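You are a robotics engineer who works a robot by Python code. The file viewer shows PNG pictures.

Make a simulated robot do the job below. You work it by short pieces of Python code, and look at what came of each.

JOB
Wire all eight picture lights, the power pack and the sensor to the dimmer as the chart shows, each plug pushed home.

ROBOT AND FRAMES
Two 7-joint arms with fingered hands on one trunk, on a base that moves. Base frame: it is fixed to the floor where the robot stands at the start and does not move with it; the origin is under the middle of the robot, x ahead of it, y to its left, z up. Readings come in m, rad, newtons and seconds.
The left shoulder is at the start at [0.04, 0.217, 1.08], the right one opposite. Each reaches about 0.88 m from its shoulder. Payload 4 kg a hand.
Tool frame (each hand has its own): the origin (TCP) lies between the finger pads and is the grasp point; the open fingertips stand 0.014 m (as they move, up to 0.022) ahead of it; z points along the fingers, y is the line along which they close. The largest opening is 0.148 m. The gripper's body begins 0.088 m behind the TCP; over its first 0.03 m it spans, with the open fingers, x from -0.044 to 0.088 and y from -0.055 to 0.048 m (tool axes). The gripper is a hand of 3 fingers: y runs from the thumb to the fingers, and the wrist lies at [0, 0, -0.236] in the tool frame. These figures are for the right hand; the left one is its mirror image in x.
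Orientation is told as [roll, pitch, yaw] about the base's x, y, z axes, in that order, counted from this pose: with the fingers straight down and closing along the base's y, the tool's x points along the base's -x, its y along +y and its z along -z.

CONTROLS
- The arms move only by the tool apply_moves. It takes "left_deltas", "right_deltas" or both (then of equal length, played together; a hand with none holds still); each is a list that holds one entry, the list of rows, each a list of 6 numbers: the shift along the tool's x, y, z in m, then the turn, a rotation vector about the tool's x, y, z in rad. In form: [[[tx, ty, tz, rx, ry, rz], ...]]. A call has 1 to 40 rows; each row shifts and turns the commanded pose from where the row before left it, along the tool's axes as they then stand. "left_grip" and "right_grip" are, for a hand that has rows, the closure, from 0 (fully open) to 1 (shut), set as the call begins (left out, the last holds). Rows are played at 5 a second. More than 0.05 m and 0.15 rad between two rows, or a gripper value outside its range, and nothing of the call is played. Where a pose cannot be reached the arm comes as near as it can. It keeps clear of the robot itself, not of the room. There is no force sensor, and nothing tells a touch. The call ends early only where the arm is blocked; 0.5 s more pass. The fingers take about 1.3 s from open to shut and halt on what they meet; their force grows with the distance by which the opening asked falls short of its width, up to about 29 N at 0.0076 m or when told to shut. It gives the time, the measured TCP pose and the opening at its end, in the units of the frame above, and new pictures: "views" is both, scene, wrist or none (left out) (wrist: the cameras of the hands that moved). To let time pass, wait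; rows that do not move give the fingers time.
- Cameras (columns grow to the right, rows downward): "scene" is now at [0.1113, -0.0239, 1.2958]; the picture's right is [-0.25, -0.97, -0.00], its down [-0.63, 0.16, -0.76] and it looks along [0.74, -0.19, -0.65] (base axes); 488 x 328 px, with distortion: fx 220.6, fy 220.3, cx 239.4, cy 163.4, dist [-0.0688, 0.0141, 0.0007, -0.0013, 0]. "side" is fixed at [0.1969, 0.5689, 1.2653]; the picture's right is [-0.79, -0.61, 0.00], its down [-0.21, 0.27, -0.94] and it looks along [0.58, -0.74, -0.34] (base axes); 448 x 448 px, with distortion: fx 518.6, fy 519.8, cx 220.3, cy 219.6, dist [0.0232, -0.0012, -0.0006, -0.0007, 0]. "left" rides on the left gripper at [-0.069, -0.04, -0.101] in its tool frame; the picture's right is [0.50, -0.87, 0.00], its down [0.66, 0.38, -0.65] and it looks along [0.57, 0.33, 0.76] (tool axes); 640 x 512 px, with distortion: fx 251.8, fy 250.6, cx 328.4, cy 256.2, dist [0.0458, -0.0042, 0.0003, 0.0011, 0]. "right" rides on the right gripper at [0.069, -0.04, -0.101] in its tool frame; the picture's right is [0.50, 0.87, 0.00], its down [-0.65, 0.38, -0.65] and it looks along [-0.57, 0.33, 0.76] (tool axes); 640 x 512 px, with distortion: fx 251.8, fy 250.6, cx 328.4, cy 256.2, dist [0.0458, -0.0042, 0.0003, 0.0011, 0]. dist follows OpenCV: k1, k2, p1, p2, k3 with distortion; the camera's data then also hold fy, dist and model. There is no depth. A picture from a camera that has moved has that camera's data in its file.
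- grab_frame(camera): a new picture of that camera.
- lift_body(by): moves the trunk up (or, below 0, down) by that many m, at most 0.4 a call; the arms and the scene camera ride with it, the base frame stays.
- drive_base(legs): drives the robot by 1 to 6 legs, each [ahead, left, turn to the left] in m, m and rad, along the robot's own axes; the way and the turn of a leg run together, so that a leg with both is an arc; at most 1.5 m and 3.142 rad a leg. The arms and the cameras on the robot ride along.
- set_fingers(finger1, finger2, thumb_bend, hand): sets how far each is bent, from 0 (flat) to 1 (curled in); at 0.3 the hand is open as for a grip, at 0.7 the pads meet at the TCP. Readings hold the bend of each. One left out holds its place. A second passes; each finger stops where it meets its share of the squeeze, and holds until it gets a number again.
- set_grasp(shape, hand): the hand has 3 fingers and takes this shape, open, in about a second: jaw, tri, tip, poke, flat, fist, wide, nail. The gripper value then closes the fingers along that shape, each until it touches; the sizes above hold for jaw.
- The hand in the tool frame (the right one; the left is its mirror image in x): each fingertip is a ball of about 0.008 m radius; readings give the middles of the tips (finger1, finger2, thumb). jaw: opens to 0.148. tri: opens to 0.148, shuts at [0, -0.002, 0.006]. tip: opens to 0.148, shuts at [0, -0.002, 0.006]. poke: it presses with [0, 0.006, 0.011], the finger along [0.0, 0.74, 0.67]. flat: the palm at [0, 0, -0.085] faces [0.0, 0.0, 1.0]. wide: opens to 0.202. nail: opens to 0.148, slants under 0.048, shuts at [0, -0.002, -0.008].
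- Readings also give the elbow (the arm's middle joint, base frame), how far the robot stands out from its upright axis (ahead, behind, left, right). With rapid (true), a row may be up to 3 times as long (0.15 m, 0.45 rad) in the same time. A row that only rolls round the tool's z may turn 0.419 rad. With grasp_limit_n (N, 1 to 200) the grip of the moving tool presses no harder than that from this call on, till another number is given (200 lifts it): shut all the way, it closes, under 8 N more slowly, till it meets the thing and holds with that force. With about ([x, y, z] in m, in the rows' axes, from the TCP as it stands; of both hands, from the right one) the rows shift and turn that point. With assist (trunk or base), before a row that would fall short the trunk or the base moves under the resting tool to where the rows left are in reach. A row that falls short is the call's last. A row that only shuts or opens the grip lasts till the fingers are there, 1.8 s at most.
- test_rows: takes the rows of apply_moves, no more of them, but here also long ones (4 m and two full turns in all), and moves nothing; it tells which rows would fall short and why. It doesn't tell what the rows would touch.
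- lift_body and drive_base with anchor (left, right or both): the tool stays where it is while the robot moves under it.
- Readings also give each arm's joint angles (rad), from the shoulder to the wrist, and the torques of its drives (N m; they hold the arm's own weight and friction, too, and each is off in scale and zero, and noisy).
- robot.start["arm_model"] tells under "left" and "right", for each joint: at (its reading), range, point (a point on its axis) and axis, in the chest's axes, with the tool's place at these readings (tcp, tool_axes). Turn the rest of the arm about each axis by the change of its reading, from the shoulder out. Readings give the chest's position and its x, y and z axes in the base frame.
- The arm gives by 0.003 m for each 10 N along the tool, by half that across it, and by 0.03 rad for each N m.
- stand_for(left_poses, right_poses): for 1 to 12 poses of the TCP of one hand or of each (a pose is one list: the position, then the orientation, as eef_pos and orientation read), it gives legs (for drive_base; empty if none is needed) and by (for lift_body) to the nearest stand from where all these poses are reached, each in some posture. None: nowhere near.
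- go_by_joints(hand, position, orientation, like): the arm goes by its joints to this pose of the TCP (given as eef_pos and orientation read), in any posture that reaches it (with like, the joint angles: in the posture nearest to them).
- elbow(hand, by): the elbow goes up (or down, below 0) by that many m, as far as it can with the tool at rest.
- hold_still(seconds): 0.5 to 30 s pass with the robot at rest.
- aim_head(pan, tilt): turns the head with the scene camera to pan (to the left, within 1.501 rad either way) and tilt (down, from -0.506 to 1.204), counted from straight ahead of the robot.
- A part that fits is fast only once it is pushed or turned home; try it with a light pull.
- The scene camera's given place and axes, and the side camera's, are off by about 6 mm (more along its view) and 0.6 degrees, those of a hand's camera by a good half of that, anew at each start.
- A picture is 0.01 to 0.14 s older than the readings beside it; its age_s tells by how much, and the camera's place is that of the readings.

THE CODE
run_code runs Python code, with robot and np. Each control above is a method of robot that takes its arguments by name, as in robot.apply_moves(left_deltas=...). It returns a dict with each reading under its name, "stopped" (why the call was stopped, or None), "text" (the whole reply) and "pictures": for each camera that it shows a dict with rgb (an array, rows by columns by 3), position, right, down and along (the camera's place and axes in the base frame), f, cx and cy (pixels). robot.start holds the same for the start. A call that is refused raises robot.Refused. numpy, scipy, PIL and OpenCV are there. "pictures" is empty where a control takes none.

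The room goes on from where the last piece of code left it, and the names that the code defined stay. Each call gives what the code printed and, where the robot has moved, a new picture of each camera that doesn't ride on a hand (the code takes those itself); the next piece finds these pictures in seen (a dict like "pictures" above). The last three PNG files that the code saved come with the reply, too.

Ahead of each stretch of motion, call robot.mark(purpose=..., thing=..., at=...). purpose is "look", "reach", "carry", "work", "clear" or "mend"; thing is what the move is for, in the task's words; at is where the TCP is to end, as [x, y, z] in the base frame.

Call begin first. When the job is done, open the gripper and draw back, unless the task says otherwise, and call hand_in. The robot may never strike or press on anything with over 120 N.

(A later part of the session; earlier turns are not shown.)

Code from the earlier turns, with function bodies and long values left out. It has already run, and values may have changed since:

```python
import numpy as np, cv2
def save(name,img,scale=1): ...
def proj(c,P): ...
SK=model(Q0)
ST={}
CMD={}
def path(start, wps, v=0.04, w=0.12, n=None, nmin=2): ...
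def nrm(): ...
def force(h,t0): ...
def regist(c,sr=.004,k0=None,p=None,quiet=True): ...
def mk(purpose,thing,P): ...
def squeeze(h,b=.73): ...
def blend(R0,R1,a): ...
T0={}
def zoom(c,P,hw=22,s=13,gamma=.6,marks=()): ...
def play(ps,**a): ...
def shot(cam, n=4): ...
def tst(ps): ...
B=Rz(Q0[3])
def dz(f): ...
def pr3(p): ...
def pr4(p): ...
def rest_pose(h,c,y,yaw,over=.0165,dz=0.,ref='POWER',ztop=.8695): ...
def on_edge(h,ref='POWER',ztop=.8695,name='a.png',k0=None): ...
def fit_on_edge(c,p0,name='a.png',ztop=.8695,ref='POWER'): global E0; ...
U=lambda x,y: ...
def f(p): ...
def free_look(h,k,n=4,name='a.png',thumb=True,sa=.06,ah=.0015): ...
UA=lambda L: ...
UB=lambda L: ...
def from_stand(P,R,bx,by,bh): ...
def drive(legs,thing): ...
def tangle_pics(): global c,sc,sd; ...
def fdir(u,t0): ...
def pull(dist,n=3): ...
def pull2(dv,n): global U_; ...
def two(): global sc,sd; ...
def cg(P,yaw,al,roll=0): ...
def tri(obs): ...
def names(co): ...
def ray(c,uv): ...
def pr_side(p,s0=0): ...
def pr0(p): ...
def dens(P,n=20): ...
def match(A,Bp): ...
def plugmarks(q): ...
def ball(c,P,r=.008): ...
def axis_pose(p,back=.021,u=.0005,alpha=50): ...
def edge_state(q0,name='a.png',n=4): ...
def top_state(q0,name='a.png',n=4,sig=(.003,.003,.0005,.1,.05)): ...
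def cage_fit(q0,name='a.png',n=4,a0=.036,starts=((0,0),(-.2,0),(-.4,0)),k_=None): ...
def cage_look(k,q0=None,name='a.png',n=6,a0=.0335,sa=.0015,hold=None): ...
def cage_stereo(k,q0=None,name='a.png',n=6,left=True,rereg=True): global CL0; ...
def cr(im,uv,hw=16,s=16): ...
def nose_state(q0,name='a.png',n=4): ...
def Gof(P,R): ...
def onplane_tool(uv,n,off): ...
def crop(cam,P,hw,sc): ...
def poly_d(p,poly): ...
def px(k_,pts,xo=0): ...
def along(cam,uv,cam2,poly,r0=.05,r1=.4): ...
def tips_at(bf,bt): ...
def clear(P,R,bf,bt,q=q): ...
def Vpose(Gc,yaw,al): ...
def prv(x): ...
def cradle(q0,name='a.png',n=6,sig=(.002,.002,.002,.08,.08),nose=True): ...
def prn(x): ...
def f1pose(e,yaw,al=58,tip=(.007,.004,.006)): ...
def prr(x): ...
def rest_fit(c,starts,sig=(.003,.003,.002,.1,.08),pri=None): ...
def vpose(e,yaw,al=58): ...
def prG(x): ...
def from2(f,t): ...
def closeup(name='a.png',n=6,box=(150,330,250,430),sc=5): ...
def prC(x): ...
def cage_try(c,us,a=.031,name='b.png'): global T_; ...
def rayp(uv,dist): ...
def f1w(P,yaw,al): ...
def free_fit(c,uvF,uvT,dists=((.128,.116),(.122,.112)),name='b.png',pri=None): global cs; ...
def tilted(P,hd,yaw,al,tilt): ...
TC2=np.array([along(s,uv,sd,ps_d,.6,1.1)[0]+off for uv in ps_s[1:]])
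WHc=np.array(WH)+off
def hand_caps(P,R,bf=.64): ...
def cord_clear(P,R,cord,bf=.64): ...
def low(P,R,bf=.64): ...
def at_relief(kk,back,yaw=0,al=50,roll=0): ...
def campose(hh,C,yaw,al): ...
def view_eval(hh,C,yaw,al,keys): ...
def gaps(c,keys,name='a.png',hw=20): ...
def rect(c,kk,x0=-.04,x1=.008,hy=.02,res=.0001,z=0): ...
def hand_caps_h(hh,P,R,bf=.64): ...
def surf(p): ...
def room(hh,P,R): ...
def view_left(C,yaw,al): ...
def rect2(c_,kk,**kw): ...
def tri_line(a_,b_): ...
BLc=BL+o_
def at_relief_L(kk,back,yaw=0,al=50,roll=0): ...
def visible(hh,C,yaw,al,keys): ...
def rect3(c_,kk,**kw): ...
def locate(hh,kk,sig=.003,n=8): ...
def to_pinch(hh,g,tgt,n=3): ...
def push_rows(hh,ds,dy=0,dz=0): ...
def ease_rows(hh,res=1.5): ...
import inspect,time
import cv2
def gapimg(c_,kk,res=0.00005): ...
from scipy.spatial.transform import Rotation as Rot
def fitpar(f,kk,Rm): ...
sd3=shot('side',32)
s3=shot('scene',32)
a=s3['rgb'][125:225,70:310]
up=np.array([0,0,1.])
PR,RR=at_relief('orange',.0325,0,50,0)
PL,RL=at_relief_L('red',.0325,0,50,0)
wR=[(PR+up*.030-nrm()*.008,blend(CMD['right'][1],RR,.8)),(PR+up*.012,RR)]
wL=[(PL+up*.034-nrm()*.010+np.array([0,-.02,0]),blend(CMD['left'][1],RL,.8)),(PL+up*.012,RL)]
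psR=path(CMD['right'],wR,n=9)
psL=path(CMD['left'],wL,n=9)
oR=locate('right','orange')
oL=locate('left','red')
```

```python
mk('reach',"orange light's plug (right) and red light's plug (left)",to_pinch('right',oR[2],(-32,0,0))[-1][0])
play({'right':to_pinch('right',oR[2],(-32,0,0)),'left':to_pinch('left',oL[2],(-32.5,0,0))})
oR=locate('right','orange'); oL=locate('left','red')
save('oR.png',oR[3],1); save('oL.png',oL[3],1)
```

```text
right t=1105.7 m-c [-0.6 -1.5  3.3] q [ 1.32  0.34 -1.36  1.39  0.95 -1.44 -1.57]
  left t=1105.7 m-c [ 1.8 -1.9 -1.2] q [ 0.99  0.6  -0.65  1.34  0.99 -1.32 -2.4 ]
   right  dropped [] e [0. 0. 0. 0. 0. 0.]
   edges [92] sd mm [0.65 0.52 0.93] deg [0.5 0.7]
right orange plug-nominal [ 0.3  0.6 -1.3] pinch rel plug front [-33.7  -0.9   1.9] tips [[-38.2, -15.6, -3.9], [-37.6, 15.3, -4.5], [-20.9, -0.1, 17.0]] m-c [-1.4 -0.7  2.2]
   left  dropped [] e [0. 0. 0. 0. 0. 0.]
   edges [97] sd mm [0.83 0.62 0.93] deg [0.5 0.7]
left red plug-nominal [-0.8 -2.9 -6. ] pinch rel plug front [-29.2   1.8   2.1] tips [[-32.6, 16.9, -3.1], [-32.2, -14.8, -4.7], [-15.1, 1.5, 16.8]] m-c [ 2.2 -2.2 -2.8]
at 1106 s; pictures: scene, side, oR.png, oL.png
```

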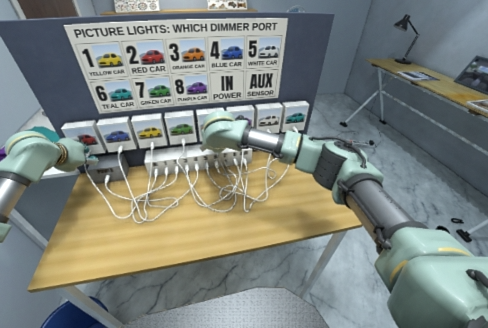

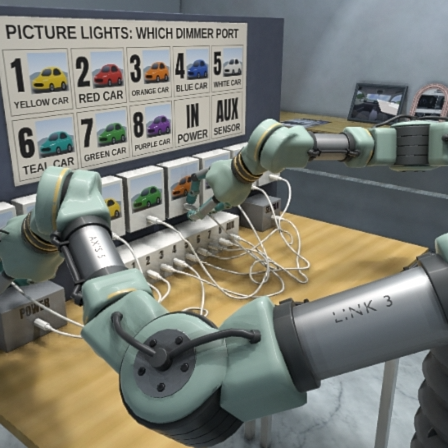

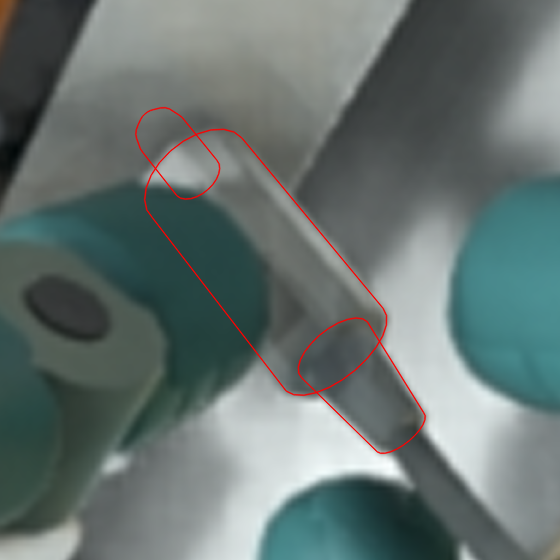

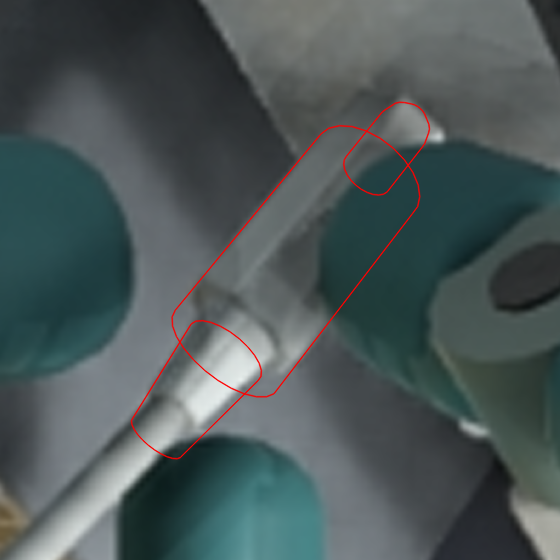

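```python
for hh in ('right','left'): T0[hh]=np.array(ST[hh+'_joint torques'])
mk('work',"orange light's plug (right) and red light's plug (left), press home",CMD['right'][0]+nrm()*.003)
squeeze('right'); squeeze('left')
print(force('right',T0['right']),force('left',T0['left']))
play({'right':push_rows('right',(1,3,5.5,8,9.5),-.5),'left':push_rows('left',(1,3,5.5,8,9.5),.5)})
print('F',force('right',T0['right']),force('left',T0['left']))
cr_=regist(shot('right',12)); cl_=regist(shot('left',12))
save('z.png',np.hstack([zoom(cr_,SK['orange']-nrm()*.018,hw=45,s=6),zoom(cl_,SK['red']-nrm()*.018,hw=45,s=6)]),1)
```

```text
tips [[7.7, 1.8, 5.4], [-8.2, 4.1, 4.9], [-0.4, -17.6, 5.2]]
   tips [[-7.0, 2.1, 4.7], [7.7, 2.0, 5.2], [-0.4, -19.4, 6.0]]
3.0 5.5
  right t=1109.5 m-c [-4.2  0.1  2.2] q [ 1.33  0.33 -1.36  1.34  0.96 -1.4  -1.61]
  left t=1109.5 m-c [-5.2 -0.7  0.3] q [ 1.01  0.58 -0.65  1.29  1.   -1.3  -2.43]
F 17.0 17.7
   right  dropped [] e [0. 0. 0. 0. 0. 0.]
   left  dropped [] e [0. 0. 0. 0. 0. 0.]
at 1110 s; pictures: scene, side, z.png
```

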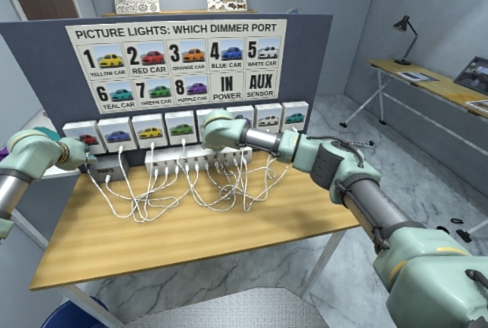

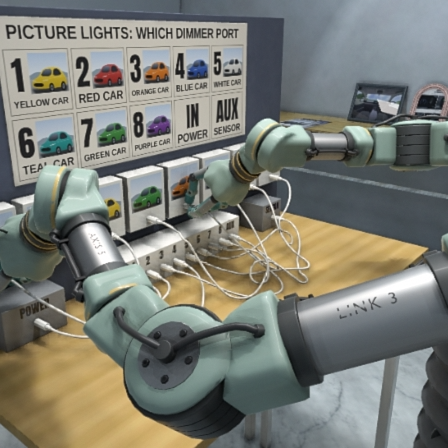

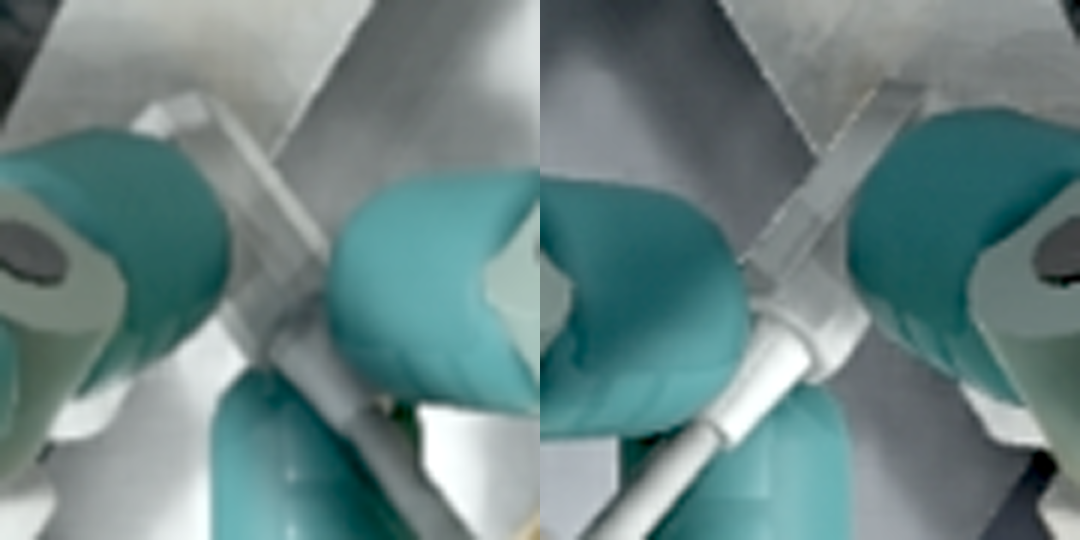

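```python
play({'right':ease_rows('right'),'left':ease_rows('left')})
print('F',force('right',T0['right']),force('left',T0['left']))
sd3=shot('side',48); s3=shot('scene',48)
def big(c_,x0,y0,x1,y1,sc):
    a=cv2.resize(c_['rgb'][y0:y1,x0:x1],None,fx=sc,fy=sc,interpolation=cv2.INTER_CUBIC).copy()
    for x in range((x0//10+1)*10,x1,10):
        X=int((x-x0+.5)*sc); cv2.line(a,(X,0),(X,8),(255,0,0),1); cv2.putText(a,str(x),(X-14,22),0,.42,(255,0,0),1)
    for y in range((y0//10+1)*10,y1,10):
        Y=int((y-y0+.5)*sc); cv2.line(a,(0,Y),(8,Y),(255,0,0),1); cv2.putText(a,str(y),(10,Y+4),0,.42,(255,0,0),1)
    return a
save('S.png',big(s3,140,130,300,225,7),1)
save('side.png',big(sd3,120,195,320,345,5),1)
for n in ['along','px','crop']: dz(n)
```

```text
right mc -4.2 back 3.2
left mc -5.2 back 4.2
  right t=1110.6 m-c [-4.3 -2.   2.2] q [ 1.33  0.34 -1.36  1.36  0.96 -1.42 -1.6 ]
  left t=1110.6 m-c [-1.  -0.1  0.2] q [ 1.    0.59 -0.65  1.31  0.99 -1.31 -2.41]
F 11.5 8.6
along (cam, uv, cam2, poly, r0=0.05, r1=0.4) np array|self ray cam, uv CALL CALL ravel|self CALL -3 None BINARY_SLICE =>v, v; np linalg norm|self v CALL / =>v; np arange|self r0, r1 0.0005 CALL =>ts, cam; 'position' BINARY_SUBSCR ts None None BUILD_SLICE None BUILD_TUPLE BINARY_SUBSCR v * + =>Pp; np array|self proj cam2, Pp CALL CALL reshape|self -1 2 CALL =>U, U; GET_ITER u SWAP BUILD_LIST SWAP GET_ITER to L2 =>u; poly_d u, poly CALL LIST_APPEND to L1 END_FOR POP_TOP =>dd; =>u; int np argmin|self dd CALL CALL =>i, Pp; i BINARY_SUBSCR dd, i BINARY_SUBSCR BUILD_TUPLE RETURN_VALUE SWAP POP_TOP SWAP =>u; RERAISE
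px (k_, pts, xo=0) pts GET_ITER x y SWAP BUILD_LIST SWAP GET_ITER to L2 UNPACK_SEQUENCE =>x, y; x, xo - 0.5 + k_ 2 BINARY_SUBSCR / 0.5 - k_ 0 BINARY_SUBSCR + y 0.5 + k_ 2 BINARY_SUBSCR / 0.5 - k_ 1 BINARY_SUBSCR + BUILD_TUPLE LIST_APPEND to L1 END_FOR POP_TOP SWAP =>y; =>x; RETURN_VALUE SWAP POP_TOP SWAP =>y; =>x; RERAISE
crop (cam, P, hw, sc) np array|self proj cam np array|self P CALL CALL CALL ravel|self CALL =>uv; int uv 0 BINARY_SUBSCR CALL hw - int uv 1 BINARY_SUBSCR CALL hw - =>v0, u0; cv2 resize|self cam 'rgb' BINARY_SUBSCR v0, v0 2 hw * + BUILD_SLICE u0, u0 2 hw * + BUILD_SLICE BUILD_TUPLE BINARY_SUBSCR None sc, sc cv2 INTER_CUBIC ('fx', 'fy', 'interpolation') CALL_KW =>im; 255 im 255.0 / 0.7 ** * astype|self np uint8 CALL copy|self CALL =>im; print u0, v0 sc CALL POP_TOP im, u0 v0, sc BUILD_TUPLE BUILD_TUPLE RETURN_VALUE
at 1111 s; pictures: scene, side, S.png, side.png
```

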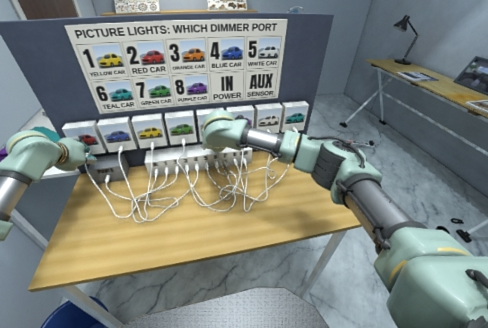

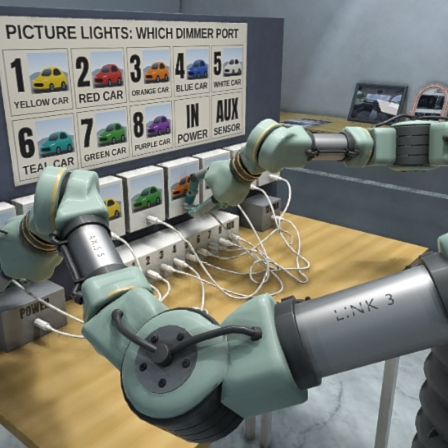

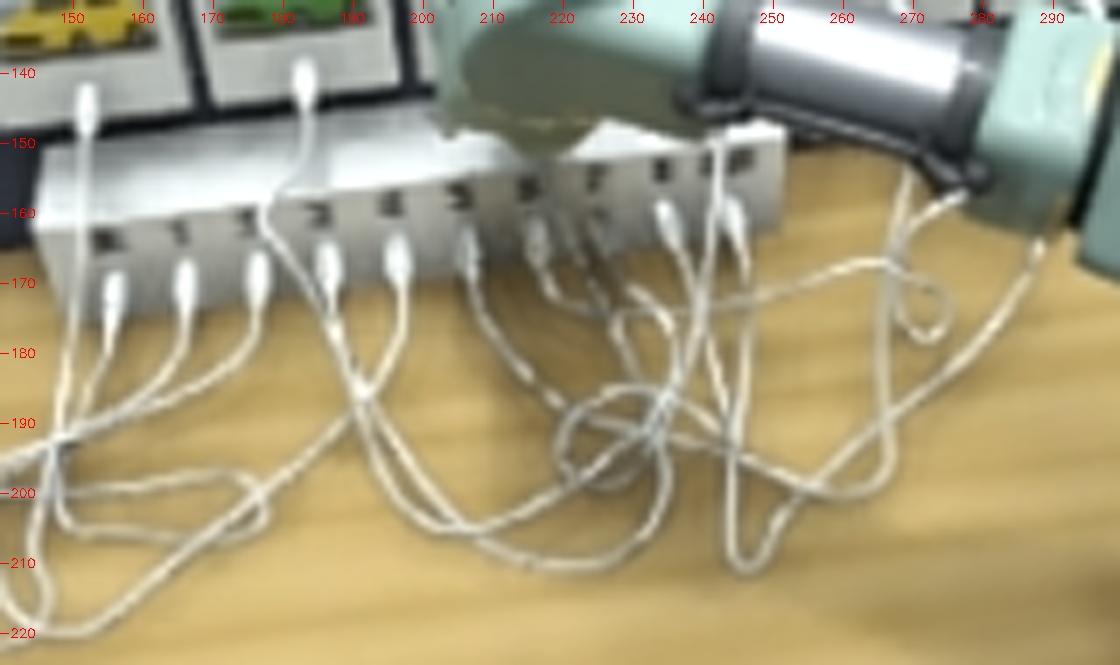

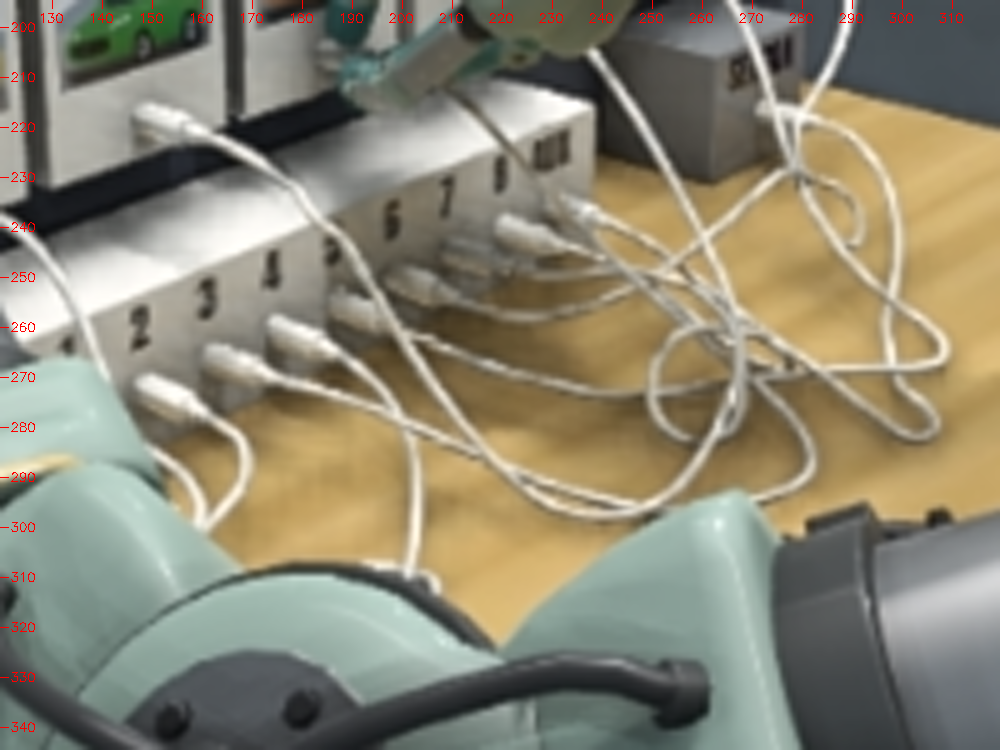

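```python
from scipy.optimize import least_squares
# calibrate both fixed views on the plugs' rear shoulders (known places)
obsS={'IN':(156,171.5),'p1':(166,170),'p2':(176.5,169),'p3':(186.5,167.5),'p4':(196.5,166),'p5':(206.3,165),'p8':(235,161),'yellow':(152,144.5),'green':(183,140.8)}
obsD={'p2':(152.5,273.5),'p3':(166,267.5),'p4':(179,262),'p6':(203,251.5),'p8':(224.5,241.5),'green':(151.5,219)}
def off(c_,obs):
    e=np.array([np.array(obs[kk])-np.array(proj(c_,SK[kk]-nrm()*.0135)).ravel() for kk in obs]); print(np.round(e,1).tolist()); return e.mean(0)
eS=off(s3,obsS); eD=off(sd3,obsD); print(eS,eD)
def trace(aS,aD):
    o=[along(s3,np.array(uv)-eS,sd3,np.array(aD,float)-eD,0.6,1.1) for uv in aS]
    print(np.round([x[0] for x in o],3).tolist(),np.round([x[1] for x in o],1))
    return np.array([x[0] for x in o])
ORc=trace([(220,159),(223,165),(226,172),(229,180),(232,187),(235,196),(234,204)],[(205,209),(209,212),(218,221),(228,232),(238,242),(250,253),(260,261),(270,270),(278,278),(282,286),(278,292),(268,295)])
PUc=trace([(242.5,150),(242,156),(241.5,162),(240,172),(238,181),(234,188)],[(228,192),(238,204),(246,216),(254,229),(260,241),(265,252),(268,262),(267,275),(262,282)])
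GRc=trace([(183.5,147),(182,154),(177.5,160),(180,165),(185,172),(189,182),(193,194),(198,202)],[(156,219.5),(162,221.5),(170,226),(180,234),(188,243),(196,255),(204,268),(212,280),(222,291),(235,297),(245,297)])
YEc=trace([(152,150),(151.7,158),(151.5,165),(150.8,172)],[(108,233),(120,238),(130,244),(136,256),(141,270),(146,285),(150,300)])
T6c=trace([(217.5,169.5),(220,172.5),(226,174.3),(235,174.5),(245,173),(255,170),(264,167.3)],[(207,253),(215,256.5),(225,258.3),(236,257),(246,252.5),(256,246),(266,238),(277,229)])
```

```text
[[-1.1, -2.2], [-1.3, -2.2], [-1.0, -1.7], [-1.1, -1.7], [-1.1, -1.8], [-1.1, -1.3], [-1.2, -1.1], [-0.6, -2.3], [-0.6, -2.0]]
[[2.3, -3.9], [2.3, -3.6], [2.5, -3.1], [2.7, -2.5], [2.7, -2.4], [2.1, -3.5]]
[-1.013  -1.8353] [ 2.4407 -3.1665]
[[0.794, -0.206, 0.89], [0.78, -0.213, 0.874], [0.76, -0.218, 0.858], [0.737, -0.223, 0.841], [0.716, -0.228, 0.828], [0.691, -0.232, 0.81], [0.697, -0.23, 0.762]] [0.  0.1 0.  0.  0.  0.1 0. ]
[[0.809, -0.288, 0.901], [0.791, -0.282, 0.89], [0.774, -0.275, 0.878], [0.748, -0.263, 0.859], [0.725, -0.251, 0.842], [0.706, -0.232, 0.833]] [0.  0.  0.1 0.  0.1 0. ]
[[0.849, -0.093, 0.921], [0.817, -0.086, 0.917], [0.788, -0.071, 0.918], [0.777, -0.076, 0.905], [0.769, -0.087, 0.88], [0.751, -0.094, 0.851], [0.724, -0.1, 0.82], [0.698, -0.112, 0.807]] [0.1 0.1 0.1 0.  0.  0.  0.  0. ]
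[[0.859, 0.01, 0.921], [0.829, 0.012, 0.911], [0.813, 0.016, 0.895], [0.797, 0.021, 0.879]] [0.1 0.1 0.1 0.1]
[[0.814, -0.197, 0.826], [0.798, -0.203, 0.825], [0.786, -0.223, 0.822], [0.772, -0.252, 0.827], [0.709, -0.269, 0.888], [0.734, -0.311, 0.869], [0.759, -0.353, 0.85]] [0.  0.  0.  0.  0.5 0.7 1. ]
at 1111 s; pictures: none, as the robot has not moved
```

```python
def lead(kk): return [SK[kk]-nrm()*a for a in (0,.036)]
ORp=np.array(lead('orange')+[[.83,-.2,.912]]+ORc[:6].tolist())
PUp=np.array(lead('purple')+[[.835,-.296,.914]]+PUc.tolist())
GRp=np.array(lead('green')+GRc.tolist())
YEp=np.array(lead('yellow')+YEc[1:].tolist()+[[.77,.028,.85],[.74,.035,.822]])
print(np.round(WHc,3).tolist()); print(np.round(BLc,3).tolist())
print([(nm,round(r_,3)) for a_,b_,r_,nm in hand_caps(PR,RR,.64)])
dz('hand_caps_h')
CORDS={'or':ORp,'pu':PUp,'gr':GRp,'ye':YEp,'wh':WHc,'te':TC2,'bl':BLc}
def capsclear(hh,P,R,cords):
    caps=hand_caps_h(hh,P,R); out={}
    for n,cd_ in cords.items():
        cd_=np.array(cd_); pts=np.vstack([np.linspace(a,b,6) for a,b in zip(cd_[:-1],cd_[1:])]); m=(9,'')
        for a_,b_,r_,nm in caps:
            v=b_-a_; t=np.clip((pts-a_)@v/max(v@v,1e-12),0,1)
            dd=np.linalg.norm(pts-a_-t[:,None]*v,axis=1).min()-r_-.002
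            if dd<m[0]: m=(dd,nm)
        out[n]=m
    return out
def worst(hh,P,R,cords=None):
    o=capsclear(hh,P,R,cords or CORDS); n=min(o,key=lambda n:o[n][0]); return round(o[n][0]*1e3),n,o[n][1]
def lowh(hh,P,R): return min(min(a_[2],b_[2])-r_ for a_,b_,r_,nm in hand_caps_h(hh,P,R))-.7995
res={}
for hh,kk in [('right','p6'),('left','p6'),('right','p8'),('right','AUX'),('left','p2'),('right','p2')]:
    f=at_relief if hh=='right' else at_relief_L; L=[]
    for yaw in (-10,0,10):
        for al in (35,42,50,58):
            for ro in range(-45,46,9):
                P_,R_=f(kk,.0325,yaw,al,ro); lw=lowh(hh,P_,R_)
                if lw<.004: continue
                w_=worst(hh,P_,R_); L.append((w_[0],yaw,al,ro,round(lw*1e3),w_[1:]))
    L.sort(key=lambda x:-x[0]); print(hh,kk,L[:5]); print('   yaw0',[x for x in L if x[1]==0][:3])
```

```text
[[0.889, -0.406, 0.92], [0.848, -0.404, 0.916], [0.823, -0.398, 0.907], [0.796, -0.387, 0.885], [0.775, -0.375, 0.864], [0.756, -0.363, 0.846], [0.725, -0.352, 0.825], [0.702, -0.344, 0.816]]
[[0.902, 0.117, 0.92], [0.861, 0.118, 0.917], [0.827, 0.114, 0.907], [0.792, 0.102, 0.888], [0.757, 0.09, 0.859], [0.727, 0.078, 0.835], [0.693, 0.068, 0.817], [0.671, 0.051, 0.806]]
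[(30, 0.009), (30, 0.011), (30, 0.012), (150, 0.009), (150, 0.011), (150, 0.012), (270, 0.009), (270, 0.011), (270, 0.012), ('palm', 0.048), ('cam', 0.022)]
hand_caps_h (hh, P, R, bf=0.64) hh 'right' bool(==) to L1 hand_caps P, R bf CALL RETURN_VALUE hand_caps P, R np diag|self BUILD_LIST (-1, 1, 1) LIST_EXTEND CALL @ bf CALL RETURN_VALUE
right p6 [(9, -10, 35, 27, 8, ('or', 30)), (8, 0, 35, 18, 10, ('or', 270)), (6, 0, 42, 18, 9, ('or', 270)), (6, 10, 50, -18, 7, ('or', 30)), (6, 10, 58, -18, 4, ('or', 30))]
   yaw0 [(8, 0, 35, 18, 10, ('or', 270)), (6, 0, 42, 18, 9, ('or', 270)), (4, 0, 50, 18, 6, ('or', 270))]
left p6 [(9, -10, 35, 27, 8, ('pu', 150)), (7, 0, 35, 18, 9, ('pu', 150)), (7, 10, 58, -18, 5, ('or', 150)), (6, -10, 35, 18, 10, ('or', 150)), (6, -10, 42, 27, 6, ('or', 150))]
   yaw0 [(7, 0, 35, 18, 9, ('pu', 150)), (6, 0, 42, 18, 8, ('pu', 150)), (5, 0, 50, 18, 6, ('or', 270))]
right p8 [(5, 10, 35, 0, 15, ('or', 150)), (5, 10, 42, 0, 14, ('or', 150)), (3, 10, 50, -9, 11, ('or', 150)), (3, 10, 50, 0, 14, ('pu', 270)), (2, 10, 58, -18, 4, ('or', 150))]
   yaw0 [(-1, 0, 35, 0, 15, ('or', 150)), (-2, 0, 42, 0, 14, ('or', 150)), (-3, 0, 35, 9, 12, ('pu', 270))]
right AUX [(5, 0, 35, -27, 6, ('pu', 'palm')), (4, -10, 35, -27, 5, ('or', 150)), (2, 10, 35, -36, 4, ('pu', 150)), (-1, -10, 35, -18, 9, ('pu', 270)), (-1, -10, 50, 0, 14, ('pu', 150))]
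   yaw0 [(5, 0, 35, -27, 6, ('pu', 'palm')), (-1, 0, 35, -18, 10, ('pu', 270)), (-4, 0, 42, -18, 9, ('pu', 270))]
left p2 [(4, -10, 50, -18, 5, ('gr', 150)), (3, -10, 35, -18, 10, ('gr', 150)), (3, -10, 42, -18, 8, ('gr', 150)), (3, -10, 58, -9, 7, ('gr', 150)), (2, -10, 58, 0, 13, ('gr', 150))]
   yaw0 [(1, 0, 35, -27, 7, ('gr', 150)), (0, 0, 42, -27, 5, ('gr', 150)), (-5, 0, 35, -18, 10, ('gr', 150))]
right p2 [(5, -10, 42, -18, 8, ('gr', 30)), (5, -10, 50, -18, 5, ('gr', 30)), (4, -10, 58, -9, 7, ('gr', 30)), (3, -10, 35, -18, 9, ('ye', 150)), (3, -10, 58, 0, 13, ('gr', 30))]
   yaw0 [(2, 0, 35, -27, 6, ('gr', 30)), (-4, 0, 35, -18, 10, ('gr', 30)), (-4, 0, 42, -18, 9, ('gr', 30))]
at 1111 s; pictures: none, as the robot has not moved
```

```python
def hitface(c_,uv,kk):
    v=np.array(ray(c_,uv)).ravel()[-3:]; o=np.array(c_['position']); t=((SK[kk]-o)@nrm())/(v@nrm()); return o+t*v
print('dimmer top',hitface(s3,np.array([186,157.5])-eS,'p3'),hitface(sd3,np.array([238,215.5])-eD,'p3'),hitface(s3,np.array([251.5,148.5])-eS,'p3'))
print('light',hitface(s3,np.array([183,144.5])-eS,'green'),hitface(sd3,np.array([150,176])-eD,'green'))
import dis
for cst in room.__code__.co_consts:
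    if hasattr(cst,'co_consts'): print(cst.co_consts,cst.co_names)
for a_,b_,r_,nm in hand_caps(np.zeros(3),np.eye(3),.64): print(nm,np.round(a_,3),np.round(b_,3),r_)
print({k_:v for k_,v in ST.items() if 'bend' in k_ or 'finger' in k_})
```

```text
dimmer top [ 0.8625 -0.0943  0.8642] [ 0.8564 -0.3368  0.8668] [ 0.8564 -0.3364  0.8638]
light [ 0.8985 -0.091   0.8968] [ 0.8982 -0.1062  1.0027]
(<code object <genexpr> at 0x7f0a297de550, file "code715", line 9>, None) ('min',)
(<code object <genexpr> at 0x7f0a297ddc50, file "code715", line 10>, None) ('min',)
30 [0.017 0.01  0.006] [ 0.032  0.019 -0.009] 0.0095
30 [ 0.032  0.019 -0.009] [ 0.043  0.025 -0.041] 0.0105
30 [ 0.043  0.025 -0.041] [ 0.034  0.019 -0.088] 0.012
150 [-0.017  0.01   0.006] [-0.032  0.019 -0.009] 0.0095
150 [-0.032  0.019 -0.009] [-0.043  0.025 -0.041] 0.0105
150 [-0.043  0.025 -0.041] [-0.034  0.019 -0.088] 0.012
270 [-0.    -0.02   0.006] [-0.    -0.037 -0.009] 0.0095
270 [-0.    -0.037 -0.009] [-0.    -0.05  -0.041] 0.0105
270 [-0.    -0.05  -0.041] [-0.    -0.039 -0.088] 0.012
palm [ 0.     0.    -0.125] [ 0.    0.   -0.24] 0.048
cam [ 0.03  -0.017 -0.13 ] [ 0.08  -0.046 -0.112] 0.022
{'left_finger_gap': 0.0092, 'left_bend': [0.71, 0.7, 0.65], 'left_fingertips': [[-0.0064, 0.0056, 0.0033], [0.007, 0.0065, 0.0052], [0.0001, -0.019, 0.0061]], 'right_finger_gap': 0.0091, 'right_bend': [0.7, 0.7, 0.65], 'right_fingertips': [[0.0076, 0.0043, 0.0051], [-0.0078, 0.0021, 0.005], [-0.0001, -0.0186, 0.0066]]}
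at 1111 s; pictures: none, as the robot has not moved
```

```python
def dens(cd_,step=.005):
    cd_=np.array(cd_,float); return np.vstack([np.linspace(a,b,max(2,int(np.linalg.norm(b-a)/step)+1)) for a,b in zip(cd_[:-1],cd_[1:])])
CAP0=hand_caps(np.zeros(3),np.eye(3),.64)
def capS(hh):
    pts=[];rr=[];nn=[]
    for a_,b_,r_,nm in CAP0:
        n=max(2,int(np.linalg.norm(b_-a_)/(r_*.6))+1)
        for p in np.linspace(a_,b_,n): pts.append(p*(np.array([1,1,1]) if hh=='right' else np.array([-1,1,1]))); rr.append(r_); nn.append(nm)
    return np.array(pts),np.array(rr),nn
CS_={hh:capS(hh) for hh in ('right','left')}
from scipy.spatial import cKDTree
def scene_pts(target):
    pts=[];lab=[]
    for n,cd_ in CORDS.items():
        q=dens(cd_); pts.append(q); lab+= [n]*len(q)
    pl=[];pn=[]
    for kk in SK:
        if kk==target: continue
        q=dens([SK[kk],SK[kk]-nrm()*.025],.004); pl.append(q); pn+=[kk]*len(q)
        q=dens([SK[kk]-nrm()*.025,SK[kk]-nrm()*.055-np.array([0,0,.002])]); pts.append(q); lab+=[kk+'c']*len(q)
    return cKDTree(np.vstack(pts)),lab,cKDTree(np.vstack(pl)),pn
def boxd(Q,o,lo,hi):
    q=(Q-o)@B; dd=np.maximum(np.array(lo)-q,q-np.array(hi)); return np.linalg.norm(np.maximum(dd,0),axis=1)+np.minimum(dd.max(1),0)
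def clr(hh,P,R,sc_,why=False):
    pts,rr,nn=CS_[hh]; Q=P+pts@R.T
    d1,i1=sc_[0].query(Q); d2,i2=sc_[2].query(Q)
    ds=[d1-rr-.002,d2-rr-.0062+.002,Q[:,2]-rr-.7995+.002,
        boxd(Q,SK['IN'],(0,-.355,-.04),(.1,.031,.036))-rr+.002,boxd(Q,SK['red'],(0,-.79,-.025),(.1,.05,.083))-rr+.002,
        boxd(Q,SK['SENSOR'],(0,-.04,-.04),(.1,.04,.036))-rr+.002]
    m=np.array([x.min() for x in ds])
    if why:
        j=int(m.argmin()); i=int(ds[j].argmin()); return round(m[j]*1e3,1),[sc_[1][i1[i]],sc_[3][i2[i]],'table','dimmer','lights','sensor'][j],nn[i]
    return m.min()
def mkway(hh,kk,x):
    f=at_relief if hh=='right' else at_relief_L
    P_,R_=f(kk,.0325,x[0],x[1],x[2])
    o1=x[3:6]*1e-3; o2=x[6:9]*1e-3; o3=np.array([x[9],x[10],135])*1e-3
    R3=f(kk,.0325,x[0]+x[11],x[1]+x[12],x[2]+x[13])[1]
    return [(P_+B@o3,R3),(P_+B@o2,blend(R_,R3,.5)),(P_+B@o1,blend(R_,R3,.15)),(P_,R_)]
def samp(w,n=(5,5,5)):
    out=[]
    for (a,Ra),(b,Rb),m in zip(w[:-1],w[1:],n):
        rv=Rot.from_matrix(Ra.T@Rb).as_rotvec()
        for t in np.arange(m)/m: out.append((a+(b-a)*t,Ra@Rot.from_rotvec(rv*t).as_matrix()))
    return out+[w[-1]]
from scipy.optimize import differential_evolution
def optway(hh,kk,rollr=(-35,35),seed=0,it=45):
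    sc_=scene_pts(kk)
    def cost(x):
        w=mkway(hh,kk,x); c_=np.array([clr(hh,p,r,sc_) for p,r in samp(w)])*1e3
        Ps=np.array([p for p,_ in w]); L_=np.linalg.norm(np.diff(Ps,axis=0),axis=1).sum()-np.linalg.norm(Ps[0]-Ps[-1])
        return np.log(np.exp(-c_/1.5).sum())*1.5+L_*40+.02*np.abs(x[11:]).sum()+.05*abs(x[0])+.02*abs(x[2])+.03*abs(x[1]-48)
    bd=[(-10,10),(35,56),rollr,(-25,-2),(-15,15),(15,30),(-70,-10),(-50,50),(55,85),(-90,-15),(-70,70),(-15,15),(-15,10),(-25,25)]
    r=differential_evolution(cost,bd,popsize=4,maxiter=it,seed=seed,tol=0,polish=False)
    w=mkway(hh,kk,r.x); print(hh,kk,np.round(r.x).tolist(),round(r.fun,1)); print('    ',[clr(hh,p,r_,sc_,True) for p,r_ in samp(w)][::1])
    return r.x
t0=time.time(); X6=optway('right','p6',it=25); print(time.time()-t0)
```

```text
right p6 [-8.0, 47.0, 32.0, -20.0, -5.0, 24.0, -16.0, -11.0, 59.0, -40.0, -19.0, 0.0, -7.0, -11.0] 0.5
     [(np.float64(55.1), 'or', 30), (np.float64(39.9), 'or', 30), (np.float64(25.1), 'or', 30), (np.float64(12.0), 'or', 30), (np.float64(3.8), 'or', 150), (np.float64(4.6), 'or', 150), (np.float64(7.2), 'or', 30), (np.float64(6.8), 'or', 30), (np.float64(6.2), 'or', 30), (np.float64(6.2), 'or', 30), (np.float64(5.0), 'pu', 30), (np.float64(5.4), 'pu', 30), (np.float64(4.9), 'p7c', 30), (np.float64(3.8), 'p7c', 30), (np.float64(4.8), 'p7c', 30), (np.float64(3.9), 'table', 30)]
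18.99220061302185
at 1111 s; pictures: none, as the robot has not moved
```

```python
_clr=clr
def clr(hh,P,R,sc_,why=False):
    o=_clr(hh,P,R,sc_,why)
    return (float(o[0]),o[1],o[2]) if why else o
X6=optway('right','p6',rollr=(5,30),seed=1,it=40)
```

```text
right p6 [-5.0, 47.0, 30.0, -16.0, -1.0, 17.0, -25.0, -16.0, 80.0, -67.0, -14.0, 1.0, -7.0, 4.0] 0.7
     [(62.9, 'or', 30), (49.5, 'or', 30), (36.4, 'or', 30), (23.9, 'or', 30), (13.0, 'or', 30), (6.6, 'or', 30), (3.0, 'or', 30), (4.7, 'or', 270), (5.9, 'or', 30), (6.5, 'pu', 30), (4.8, 'or', 30), (5.1, 'pu', 30), (4.2, 'p7c', 30), (3.6, 'p7c', 30), (3.9, 'p7c', 30), (3.9, 'pu', 30)]
at 1111 s; pictures: none, as the robot has not moved
```

```python
X8=optway('right','p8',it=30); XA=optway('right','AUX',it=30)
```

```text
right p8 [-8.0, 39.0, 26.0, -18.0, -9.0, 24.0, -54.0, -21.0, 68.0, -78.0, -27.0, -13.0, -7.0, 16.0] 4.0
     [(71.1, 'pu', 270), (57.9, 'pu', 270), (44.9, 'pu', 270), (32.1, 'pu', 270), (20.0, 'pu', 270), (9.2, 'pu', 270), (1.6, 'pu', 270), (1.2, 'pu', 150), (3.6, 'pu', 270), (4.6, 'pu', 270), (4.7, 'pu', 270), (4.1, 'pu', 270), (2.5, 'pu', 270), (0.7, 'AUXc', 30), (0.0, 'AUXc', 30), (0.2, 'pu', 270)]
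right AUX [3.0, 40.0, -34.0, -24.0, 10.0, 17.0, -47.0, 40.0, 80.0, -50.0, 35.0, -3.0, -7.0, -7.0] 2.2
     [(55.1, 'pu', 150), (46.2, 'pu', 150), (37.6, 'pu', 150), (29.4, 'pu', 150), (21.9, 'pu', 150), (15.6, 'pu', 150), (4.7, 'pu', 150), (3.5, 'pu', 150), (6.7, 'pu', 150), (5.7, 'pu', 150), (2.5, 'pu', 150), (3.0, 'pu', 150), (2.6, 'p8c', 150), (2.4, 'p8c', 150), (2.6, 'p8c', 150), (2.8, 'pu', 'palm')]
at 1111 s; pictures: none, as the robot has not moved
```

```python
X2=optway('left','p2',it=45)
```

```text
left p2 [-3.0, 47.0, -30.0, -25.0, 11.0, 15.0, -45.0, 28.0, 58.0, -69.0, 45.0, -1.0, -1.0, 0.0] 3.1
     [(61.5, 'gr', 150), (47.7, 'gr', 150), (35.5, 'gr', 150), (26.6, 'gr', 150), (21.3, 'gr', 150), (14.9, 'ye', 30), (12.0, 'gr', 150), (10.7, 'gr', 150), (7.8, 'ye', 30), (7.2, 'p1c', 30), (2.8, 'p1c', 30), (1.1, 'p1c', 30), (0.2, 'p1c', 30), (-0.3, 'gr', 150), (0.6, 'bl', 'cam'), (1.5, 'bl', 'cam')]
at 1111 s; pictures: none, as the robot has not moved
```

```python
def refine(hh,kk,x0,it=30,n=40,seed=0,rollmax=30,ymax=10):
    rng=np.random.default_rng(seed); sc_=scene_pts(kk)
    lo=np.array([-ymax,33,-rollmax,-25,-15,14,-70,-50,50,-90,-70,-20,-15,-25.]); hi=np.array([ymax,58,rollmax,-2,15,30,-10,50,85,-15,70,20,10,25.])
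    def cost(x):
        w=mkway(hh,kk,x); c_=np.array([clr(hh,p,r,sc_) for p,r in samp(w,(4,6,5))[2:]])*1e3
        Ps=np.array([p for p,_ in w]); L_=np.linalg.norm(np.diff(Ps,axis=0),axis=1).sum()-np.linalg.norm(Ps[0]-Ps[-1])
        return np.log(np.exp(-c_/1.5).sum())*1.5+L_*40+.01*np.abs(x[11:]).sum()+.04*abs(x[0])+.03*abs(x[2])+.03*abs(x[1]-48)
    m=np.array(x0,float); sg=np.array([4,4,5,4,4,4,10,10,8,12,12,6,5,8.]); best=(cost(np.clip(m,lo,hi)),np.clip(m,lo,hi))
    for i in range(it):
        X=np.clip(m+sg*rng.standard_normal((n,14)),lo,hi); f=np.array([cost(x) for x in X]); o=f.argsort()[:8]
        if f[o[0]]<best[0]: best=(f[o[0]],X[o[0]])
        sg=.75*sg+.25*np.sqrt(((X[o]-m)**2).mean(0)); m=X[o].mean(0)
    x=best[1]; w=mkway(hh,kk,x); print(hh,kk,np.round(x).tolist(),round(best[0],1)); print('    ',[clr(hh,p,r_,sc_,True) for p,r_ in samp(w)][4:])
    return x
X2a=refine('left','p2',[-10,48,-18,-18,5,20,-45,15,65,-65,30,0,0,0],it=25)
X6a=refine('right','p6',[0,42,20,-16,-3,20,-25,-14,70,-55,-16,0,-5,0],it=25)
```

```text
left p2 [-3.0, 46.0, -29.0, -25.0, 11.0, 14.0, -58.0, 26.0, 54.0, -87.0, 62.0, -3.0, -1.0, -12.0] 3.1
     [(27.5, 'ye', 30), (21.9, 'ye', 30), (17.9, 'gr', 150), (13.2, 'gr', 150), (9.2, 'ye', 30), (8.4, 'p1c', 30), (3.2, 'p1c', 30), (1.6, 'p1c', 30), (0.7, 'p1c', 30), (-0.1, 'gr', 150), (0.7, 'bl', 'cam'), (1.8, 'p1c', 30)]
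right p6 [-7.0, 46.0, 30.0, -19.0, -2.0, 17.0, -18.0, -12.0, 55.0, -63.0, -21.0, 3.0, -3.0, -8.0] 0.4
     [(3.8, 'or', 150), (5.4, 'or', 150), (7.7, 'pu', 30), (6.8, 'pu', 30), (6.7, 'pu', 30), (6.4, 'pu', 30), (4.3, 'or', 30), (4.9, 'or', 30), (5.1, 'or', 30), (3.9, 'p7c', 30), (4.3, 'p7c', 30), (4.1, 'p5c', 150)]
at 1111 s; pictures: none, as the robot has not moved
```

```python
scO=scene_pts('orange'); scR=scene_pts('red')
for hh,C,yaw,al,keys in [('right',[.850,-.262,1.072],25,35,['orange','p6','p8','AUX','purple']),('right',[.850,-.262,1.072],30,35,['orange','p6','p8','AUX','purple']),('left',[.862,.25,1.07],-28,35,['red','blue','POWER'])]:
    P_,R_=campose(hh,C,yaw,al); print(hh,np.round(P_,3),clr(hh,P_,R_,scO,True))
    try: print(view_eval(hh,C,yaw,al,keys))
    except Exception as e: print(e)
    print(visible(hh,C,yaw,al,keys))
VR=campose('right',[.850,-.262,1.072],28,35); VL=campose('left',[.862,.25,1.07],-28,35)
Pc,Rc=CMD['right']; psR=[(Pc,Rc),(Pc,Rc)]+path(CMD['right'],[(Pc+up*.022-nrm()*.012,blend(Rc,VR[1],.12)),VR],n=8)
Pc,Rc=CMD['left']; psL=[(Pc,Rc),(Pc,Rc)]+path(CMD['left'],[(Pc+up*.022-nrm()*.012,blend(Rc,VL[1],.12)),VL],n=8)
psR=psR[1:]; psL=psL[1:]
tst({'right':psR,'left':psL})
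print([clr('right',p,r,scO,True) for p,r in psR]); print([clr('left',p,r,scR,True) for p,r in psL])
```

```text
right [ 0.844 -0.189  0.966] (21.3, 'lights', 270)
right [0.85, -0.262, 1.072] 25 35 TCP [ 0.844 -0.189  0.966] xmax 0.877 ['orange 17/15°', 'p6 25/2°', 'p8 24/2°', 'AUX 25/2°']
(array([ 0.8436, -0.1888,  0.9663]), array([[ 0.4226, -0.7424,  0.5198],
       [-0.9063, -0.3462,  0.2424],
       [ 0.    , -0.5736, -0.8192]]))
(array([ 0.8436, -0.1888,  0.9663]), array([[ 0.4226, -0.7424,  0.5198],
       [-0.9063, -0.3462,  0.2424],
       [ 0.    , -0.5736, -0.8192]]), {'orange': (17, 15), 'p8': (24, 2), 'AUX': (25, 2)})
right [ 0.837 -0.19   0.966] (27.9, 'or', 30)
right [0.85, -0.262, 1.072] 30 35 TCP [ 0.837 -0.19   0.966] xmax 0.87 ['orange 17/15°', 'p6 25/2°', 'p8 24/2°', 'AUX 25/2°']
(array([ 0.8373, -0.1897,  0.9663]), array([[ 0.5   , -0.7094,  0.4967],
       [-0.866 , -0.4096,  0.2868],
       [ 0.    , -0.5736, -0.8192]]))
(array([ 0.8373, -0.1897,  0.9663]), array([[ 0.5   , -0.7094,  0.4967],
       [-0.866 , -0.4096,  0.2868],
       [ 0.    , -0.5736, -0.8192]]), {'orange': (17, 15), 'p8': (24, 2), 'AUX': (25, 2)})
left [0.852 0.177 0.964] (22.4, 'lights', 270)
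left [0.862, 0.25, 1.07] -28 35 TCP [0.852 0.177 0.964] xmax 0.885 ['red 16/17°', 'blue 20/13°', 'POWER 25/2°']
(array([0.8518, 0.1773, 0.9643]), array([[-0.4695, -0.7233,  0.5064],
       [-0.8829,  0.3846, -0.2693],
       [ 0.    , -0.5736, -0.8192]]))
(array([0.8518, 0.1773, 0.9643]), array([[-0.4695, -0.7233,  0.5064],
       [-0.8829,  0.3846, -0.2693],
       [ 0.    , -0.5736, -0.8192]]), {'red': (16, 17)})
9 rows: every row is in reach
left fingertips at the last pose, as now bent (base frame): [[0.854, 0.182, 0.959], [0.848, 0.17, 0.956], [0.87, 0.166, 0.97]]
right fingertips at the last pose, as now bent (base frame): [[0.844, -0.198, 0.962], [0.837, -0.184, 0.963], [0.857, -0.182, 0.974]]
[(2.8, 'lights', 270), (6.7, 'or', 30), (13.9, 'or', 30), (18.9, 'or', 30), (22.0, 'lights', 270), (24.0, 'lights', 270), (25.2, 'lights', 270), (25.7, 'lights', 270), (25.7, 'lights', 270)]
[(3.8, 'lights', 270), (10.3, 'lights', 270), (16.3, 'lights', 270), (19.0, 'lights', 270), (21.0, 'lights', 270), (22.2, 'lights', 270), (22.8, 'lights', 270), (22.7, 'lights', 270), (22.4, 'lights', 270)]
at 1111 s; pictures: scene, side
```

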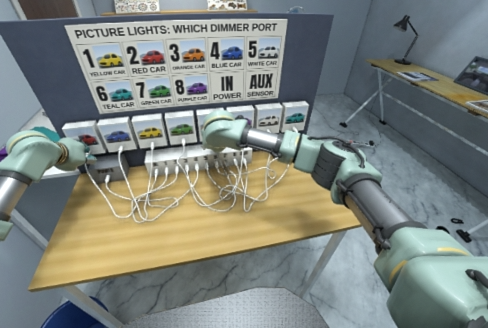

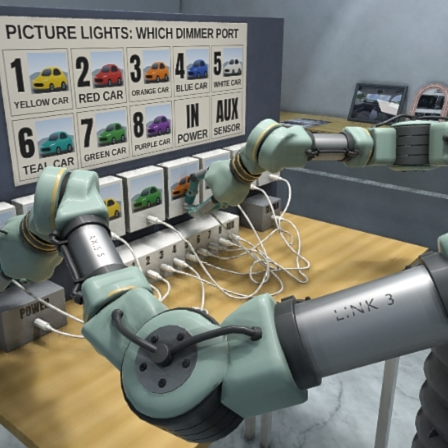

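```python
mk('clear',"orange light's plug (right) and red light's plug (left)",VR[0])
play({'right':psR,'left':psL},right_grip=.86,left_grip=.86)
cR4=regist(shot('right',64)); cL4=regist(shot('left',64))
row1=[gapimg(cR4,kk) for kk in ['orange','p6','p7','p8']]
row2=[gapimg(cR4,kk) for kk in ['AUX','purple','p5']]+[gapimg(cL4,'red')]
save('g.png',np.vstack([np.hstack(row1),np.hstack(row2)]),1)
save('R.png',cR4['rgb'],1.5)
```

```text
right t=1113.2 m-c [ 1.  -1.9  3.7] q [ 1.46  0.4  -1.28  1.25  1.58 -1.39 -2.4 ]
  left t=1113.2 m-c [ 2.  -2.5 -0.2] q [ 1.24  0.54 -0.7   1.09  1.57 -1.67 -2.84]
   right  dropped [] e [0. 0. 0. 0. 0. 0.]
   left  dropped [] e [0. 0. 0. 0. 0. 0.]
at 1113 s; pictures: scene, side, g.png, R.png
```

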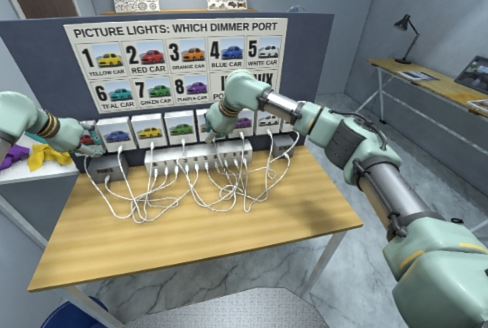

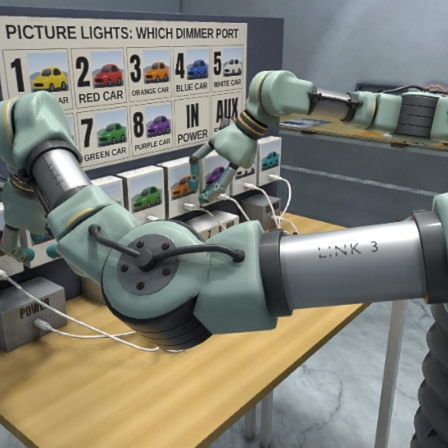

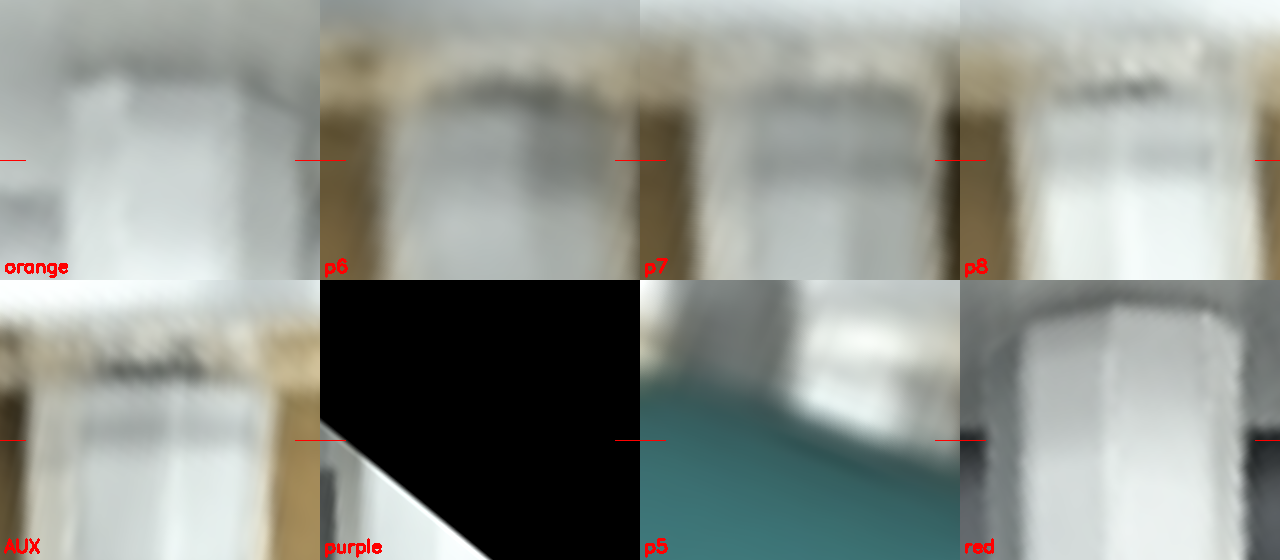

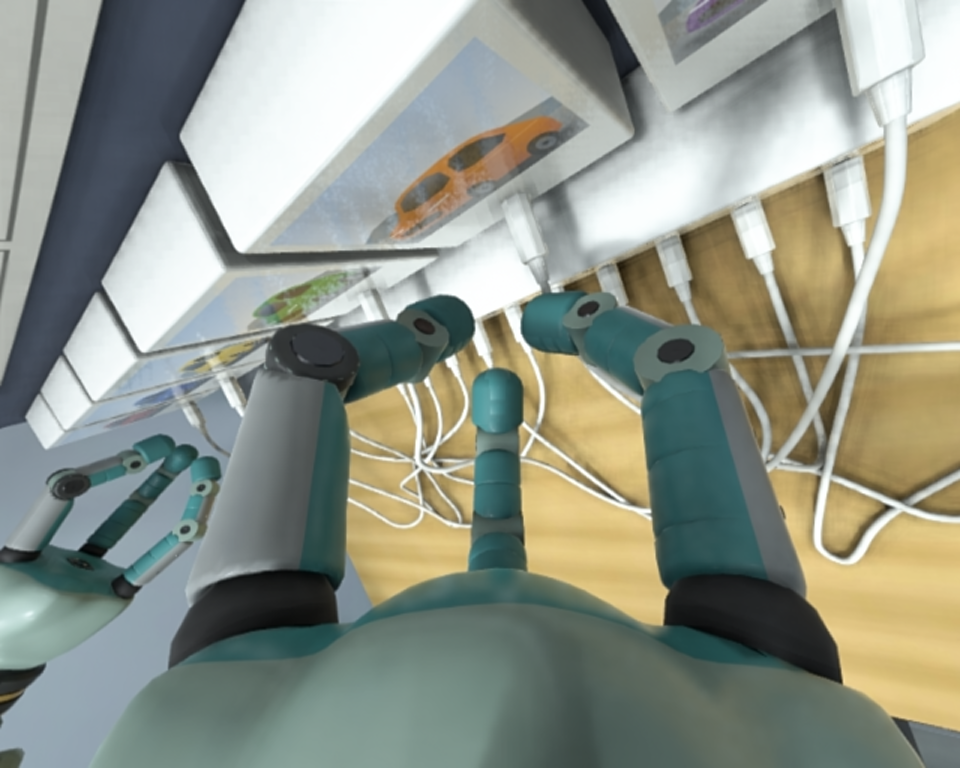

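```python
def pj(c_,img,pts,col,sc=1.5):
    U=np.array(proj(c_,np.array(pts))).reshape(-1,2)
    for u in U: cv2.circle(img,(int((u[0]+.5)*sc),int((u[1]+.5)*sc)),3,col,-1)
im=cv2.resize(cR4['rgb'],None,fx=1.5,fy=1.5,interpolation=cv2.INTER_CUBIC).copy()
pj(cR4,im,ORp,(255,128,0)); pj(cR4,im,PUp,(200,0,255)); pj(cR4,im,GRp,(0,200,0)); pj(cR4,im,T6c[:4],(0,200,200))
save('R.png',im,1)
w6=mkway('right','p6',X6a); print([np.round(p,3).tolist() for p,r in w6])
sc6=scene_pts('p6'); sc2=scene_pts('p2')
VL2=campose('left',[.853,.015,1.072],-28,35)
print(view_eval('left',[.853,.015,1.072],-28,35,['p2','p1','IN','p3','yellow'])[0])
mid=(w6[0][0]*.3+w6[1][0]*.7+up*.008)
psR=path(CMD['right'],[(w6[0][0]*.5+w6[1][0]*.5+up*.022+nrm()*.012,blend(CMD['right'][1],w6[1][1],.8)),(w6[1][0]*.6+w6[0][0]*.4,w6[1][1])],n=10)
psL=path(CMD['left'],[VL2],n=10)
tst({'right':psR,'left':psL})
print([clr('right',p,r,sc6,True) for p,r in psR]); print([clr('left',p,r,sc2,True) for p,r in psL])
```

```text
[[0.762, -0.219, 0.969], [0.807, -0.211, 0.889], [0.806, -0.201, 0.851], [0.825, -0.2, 0.834]]
left [0.853, 0.015, 1.072] -28 35 TCP [ 0.843 -0.058  0.966] xmax 0.876 ['p2 25/3°', 'p1 25/3°', 'IN 24/3°', 'yellow 16/18°']
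[ 0.8428 -0.0577  0.9663]
10 rows: every row is in reach
left fingertips at the last pose, as now bent (base frame): [[0.847, -0.044, 0.955], [0.832, -0.072, 0.954], [0.859, -0.069, 0.97]]
right fingertips at the last pose, as now bent (base frame): [[0.786, -0.225, 0.906], [0.789, -0.196, 0.92], [0.807, -0.221, 0.929]]
[(26.8, 'orangec', 30), (28.8, 'orangec', 30), (32.1, 'orangec', 30), (34.8, 'or', 30), (36.3, 'or', 30), (36.6, 'or', 30), (35.6, 'or', 30), (32.0, 'or', 30), (20.1, 'or', 30), (13.5, 'or', 30)]
[(22.6, 'lights', 270), (22.9, 'lights', 270), (23.3, 'lights', 270), (23.6, 'lights', 270), (24.0, 'lights', 270), (24.3, 'lights', 270), (24.7, 'lights', 270), (25.0, 'lights', 270), (25.3, 'lights', 270), (25.5, 'lights', 270)]
at 1113 s; pictures: scene, side, R.png
```

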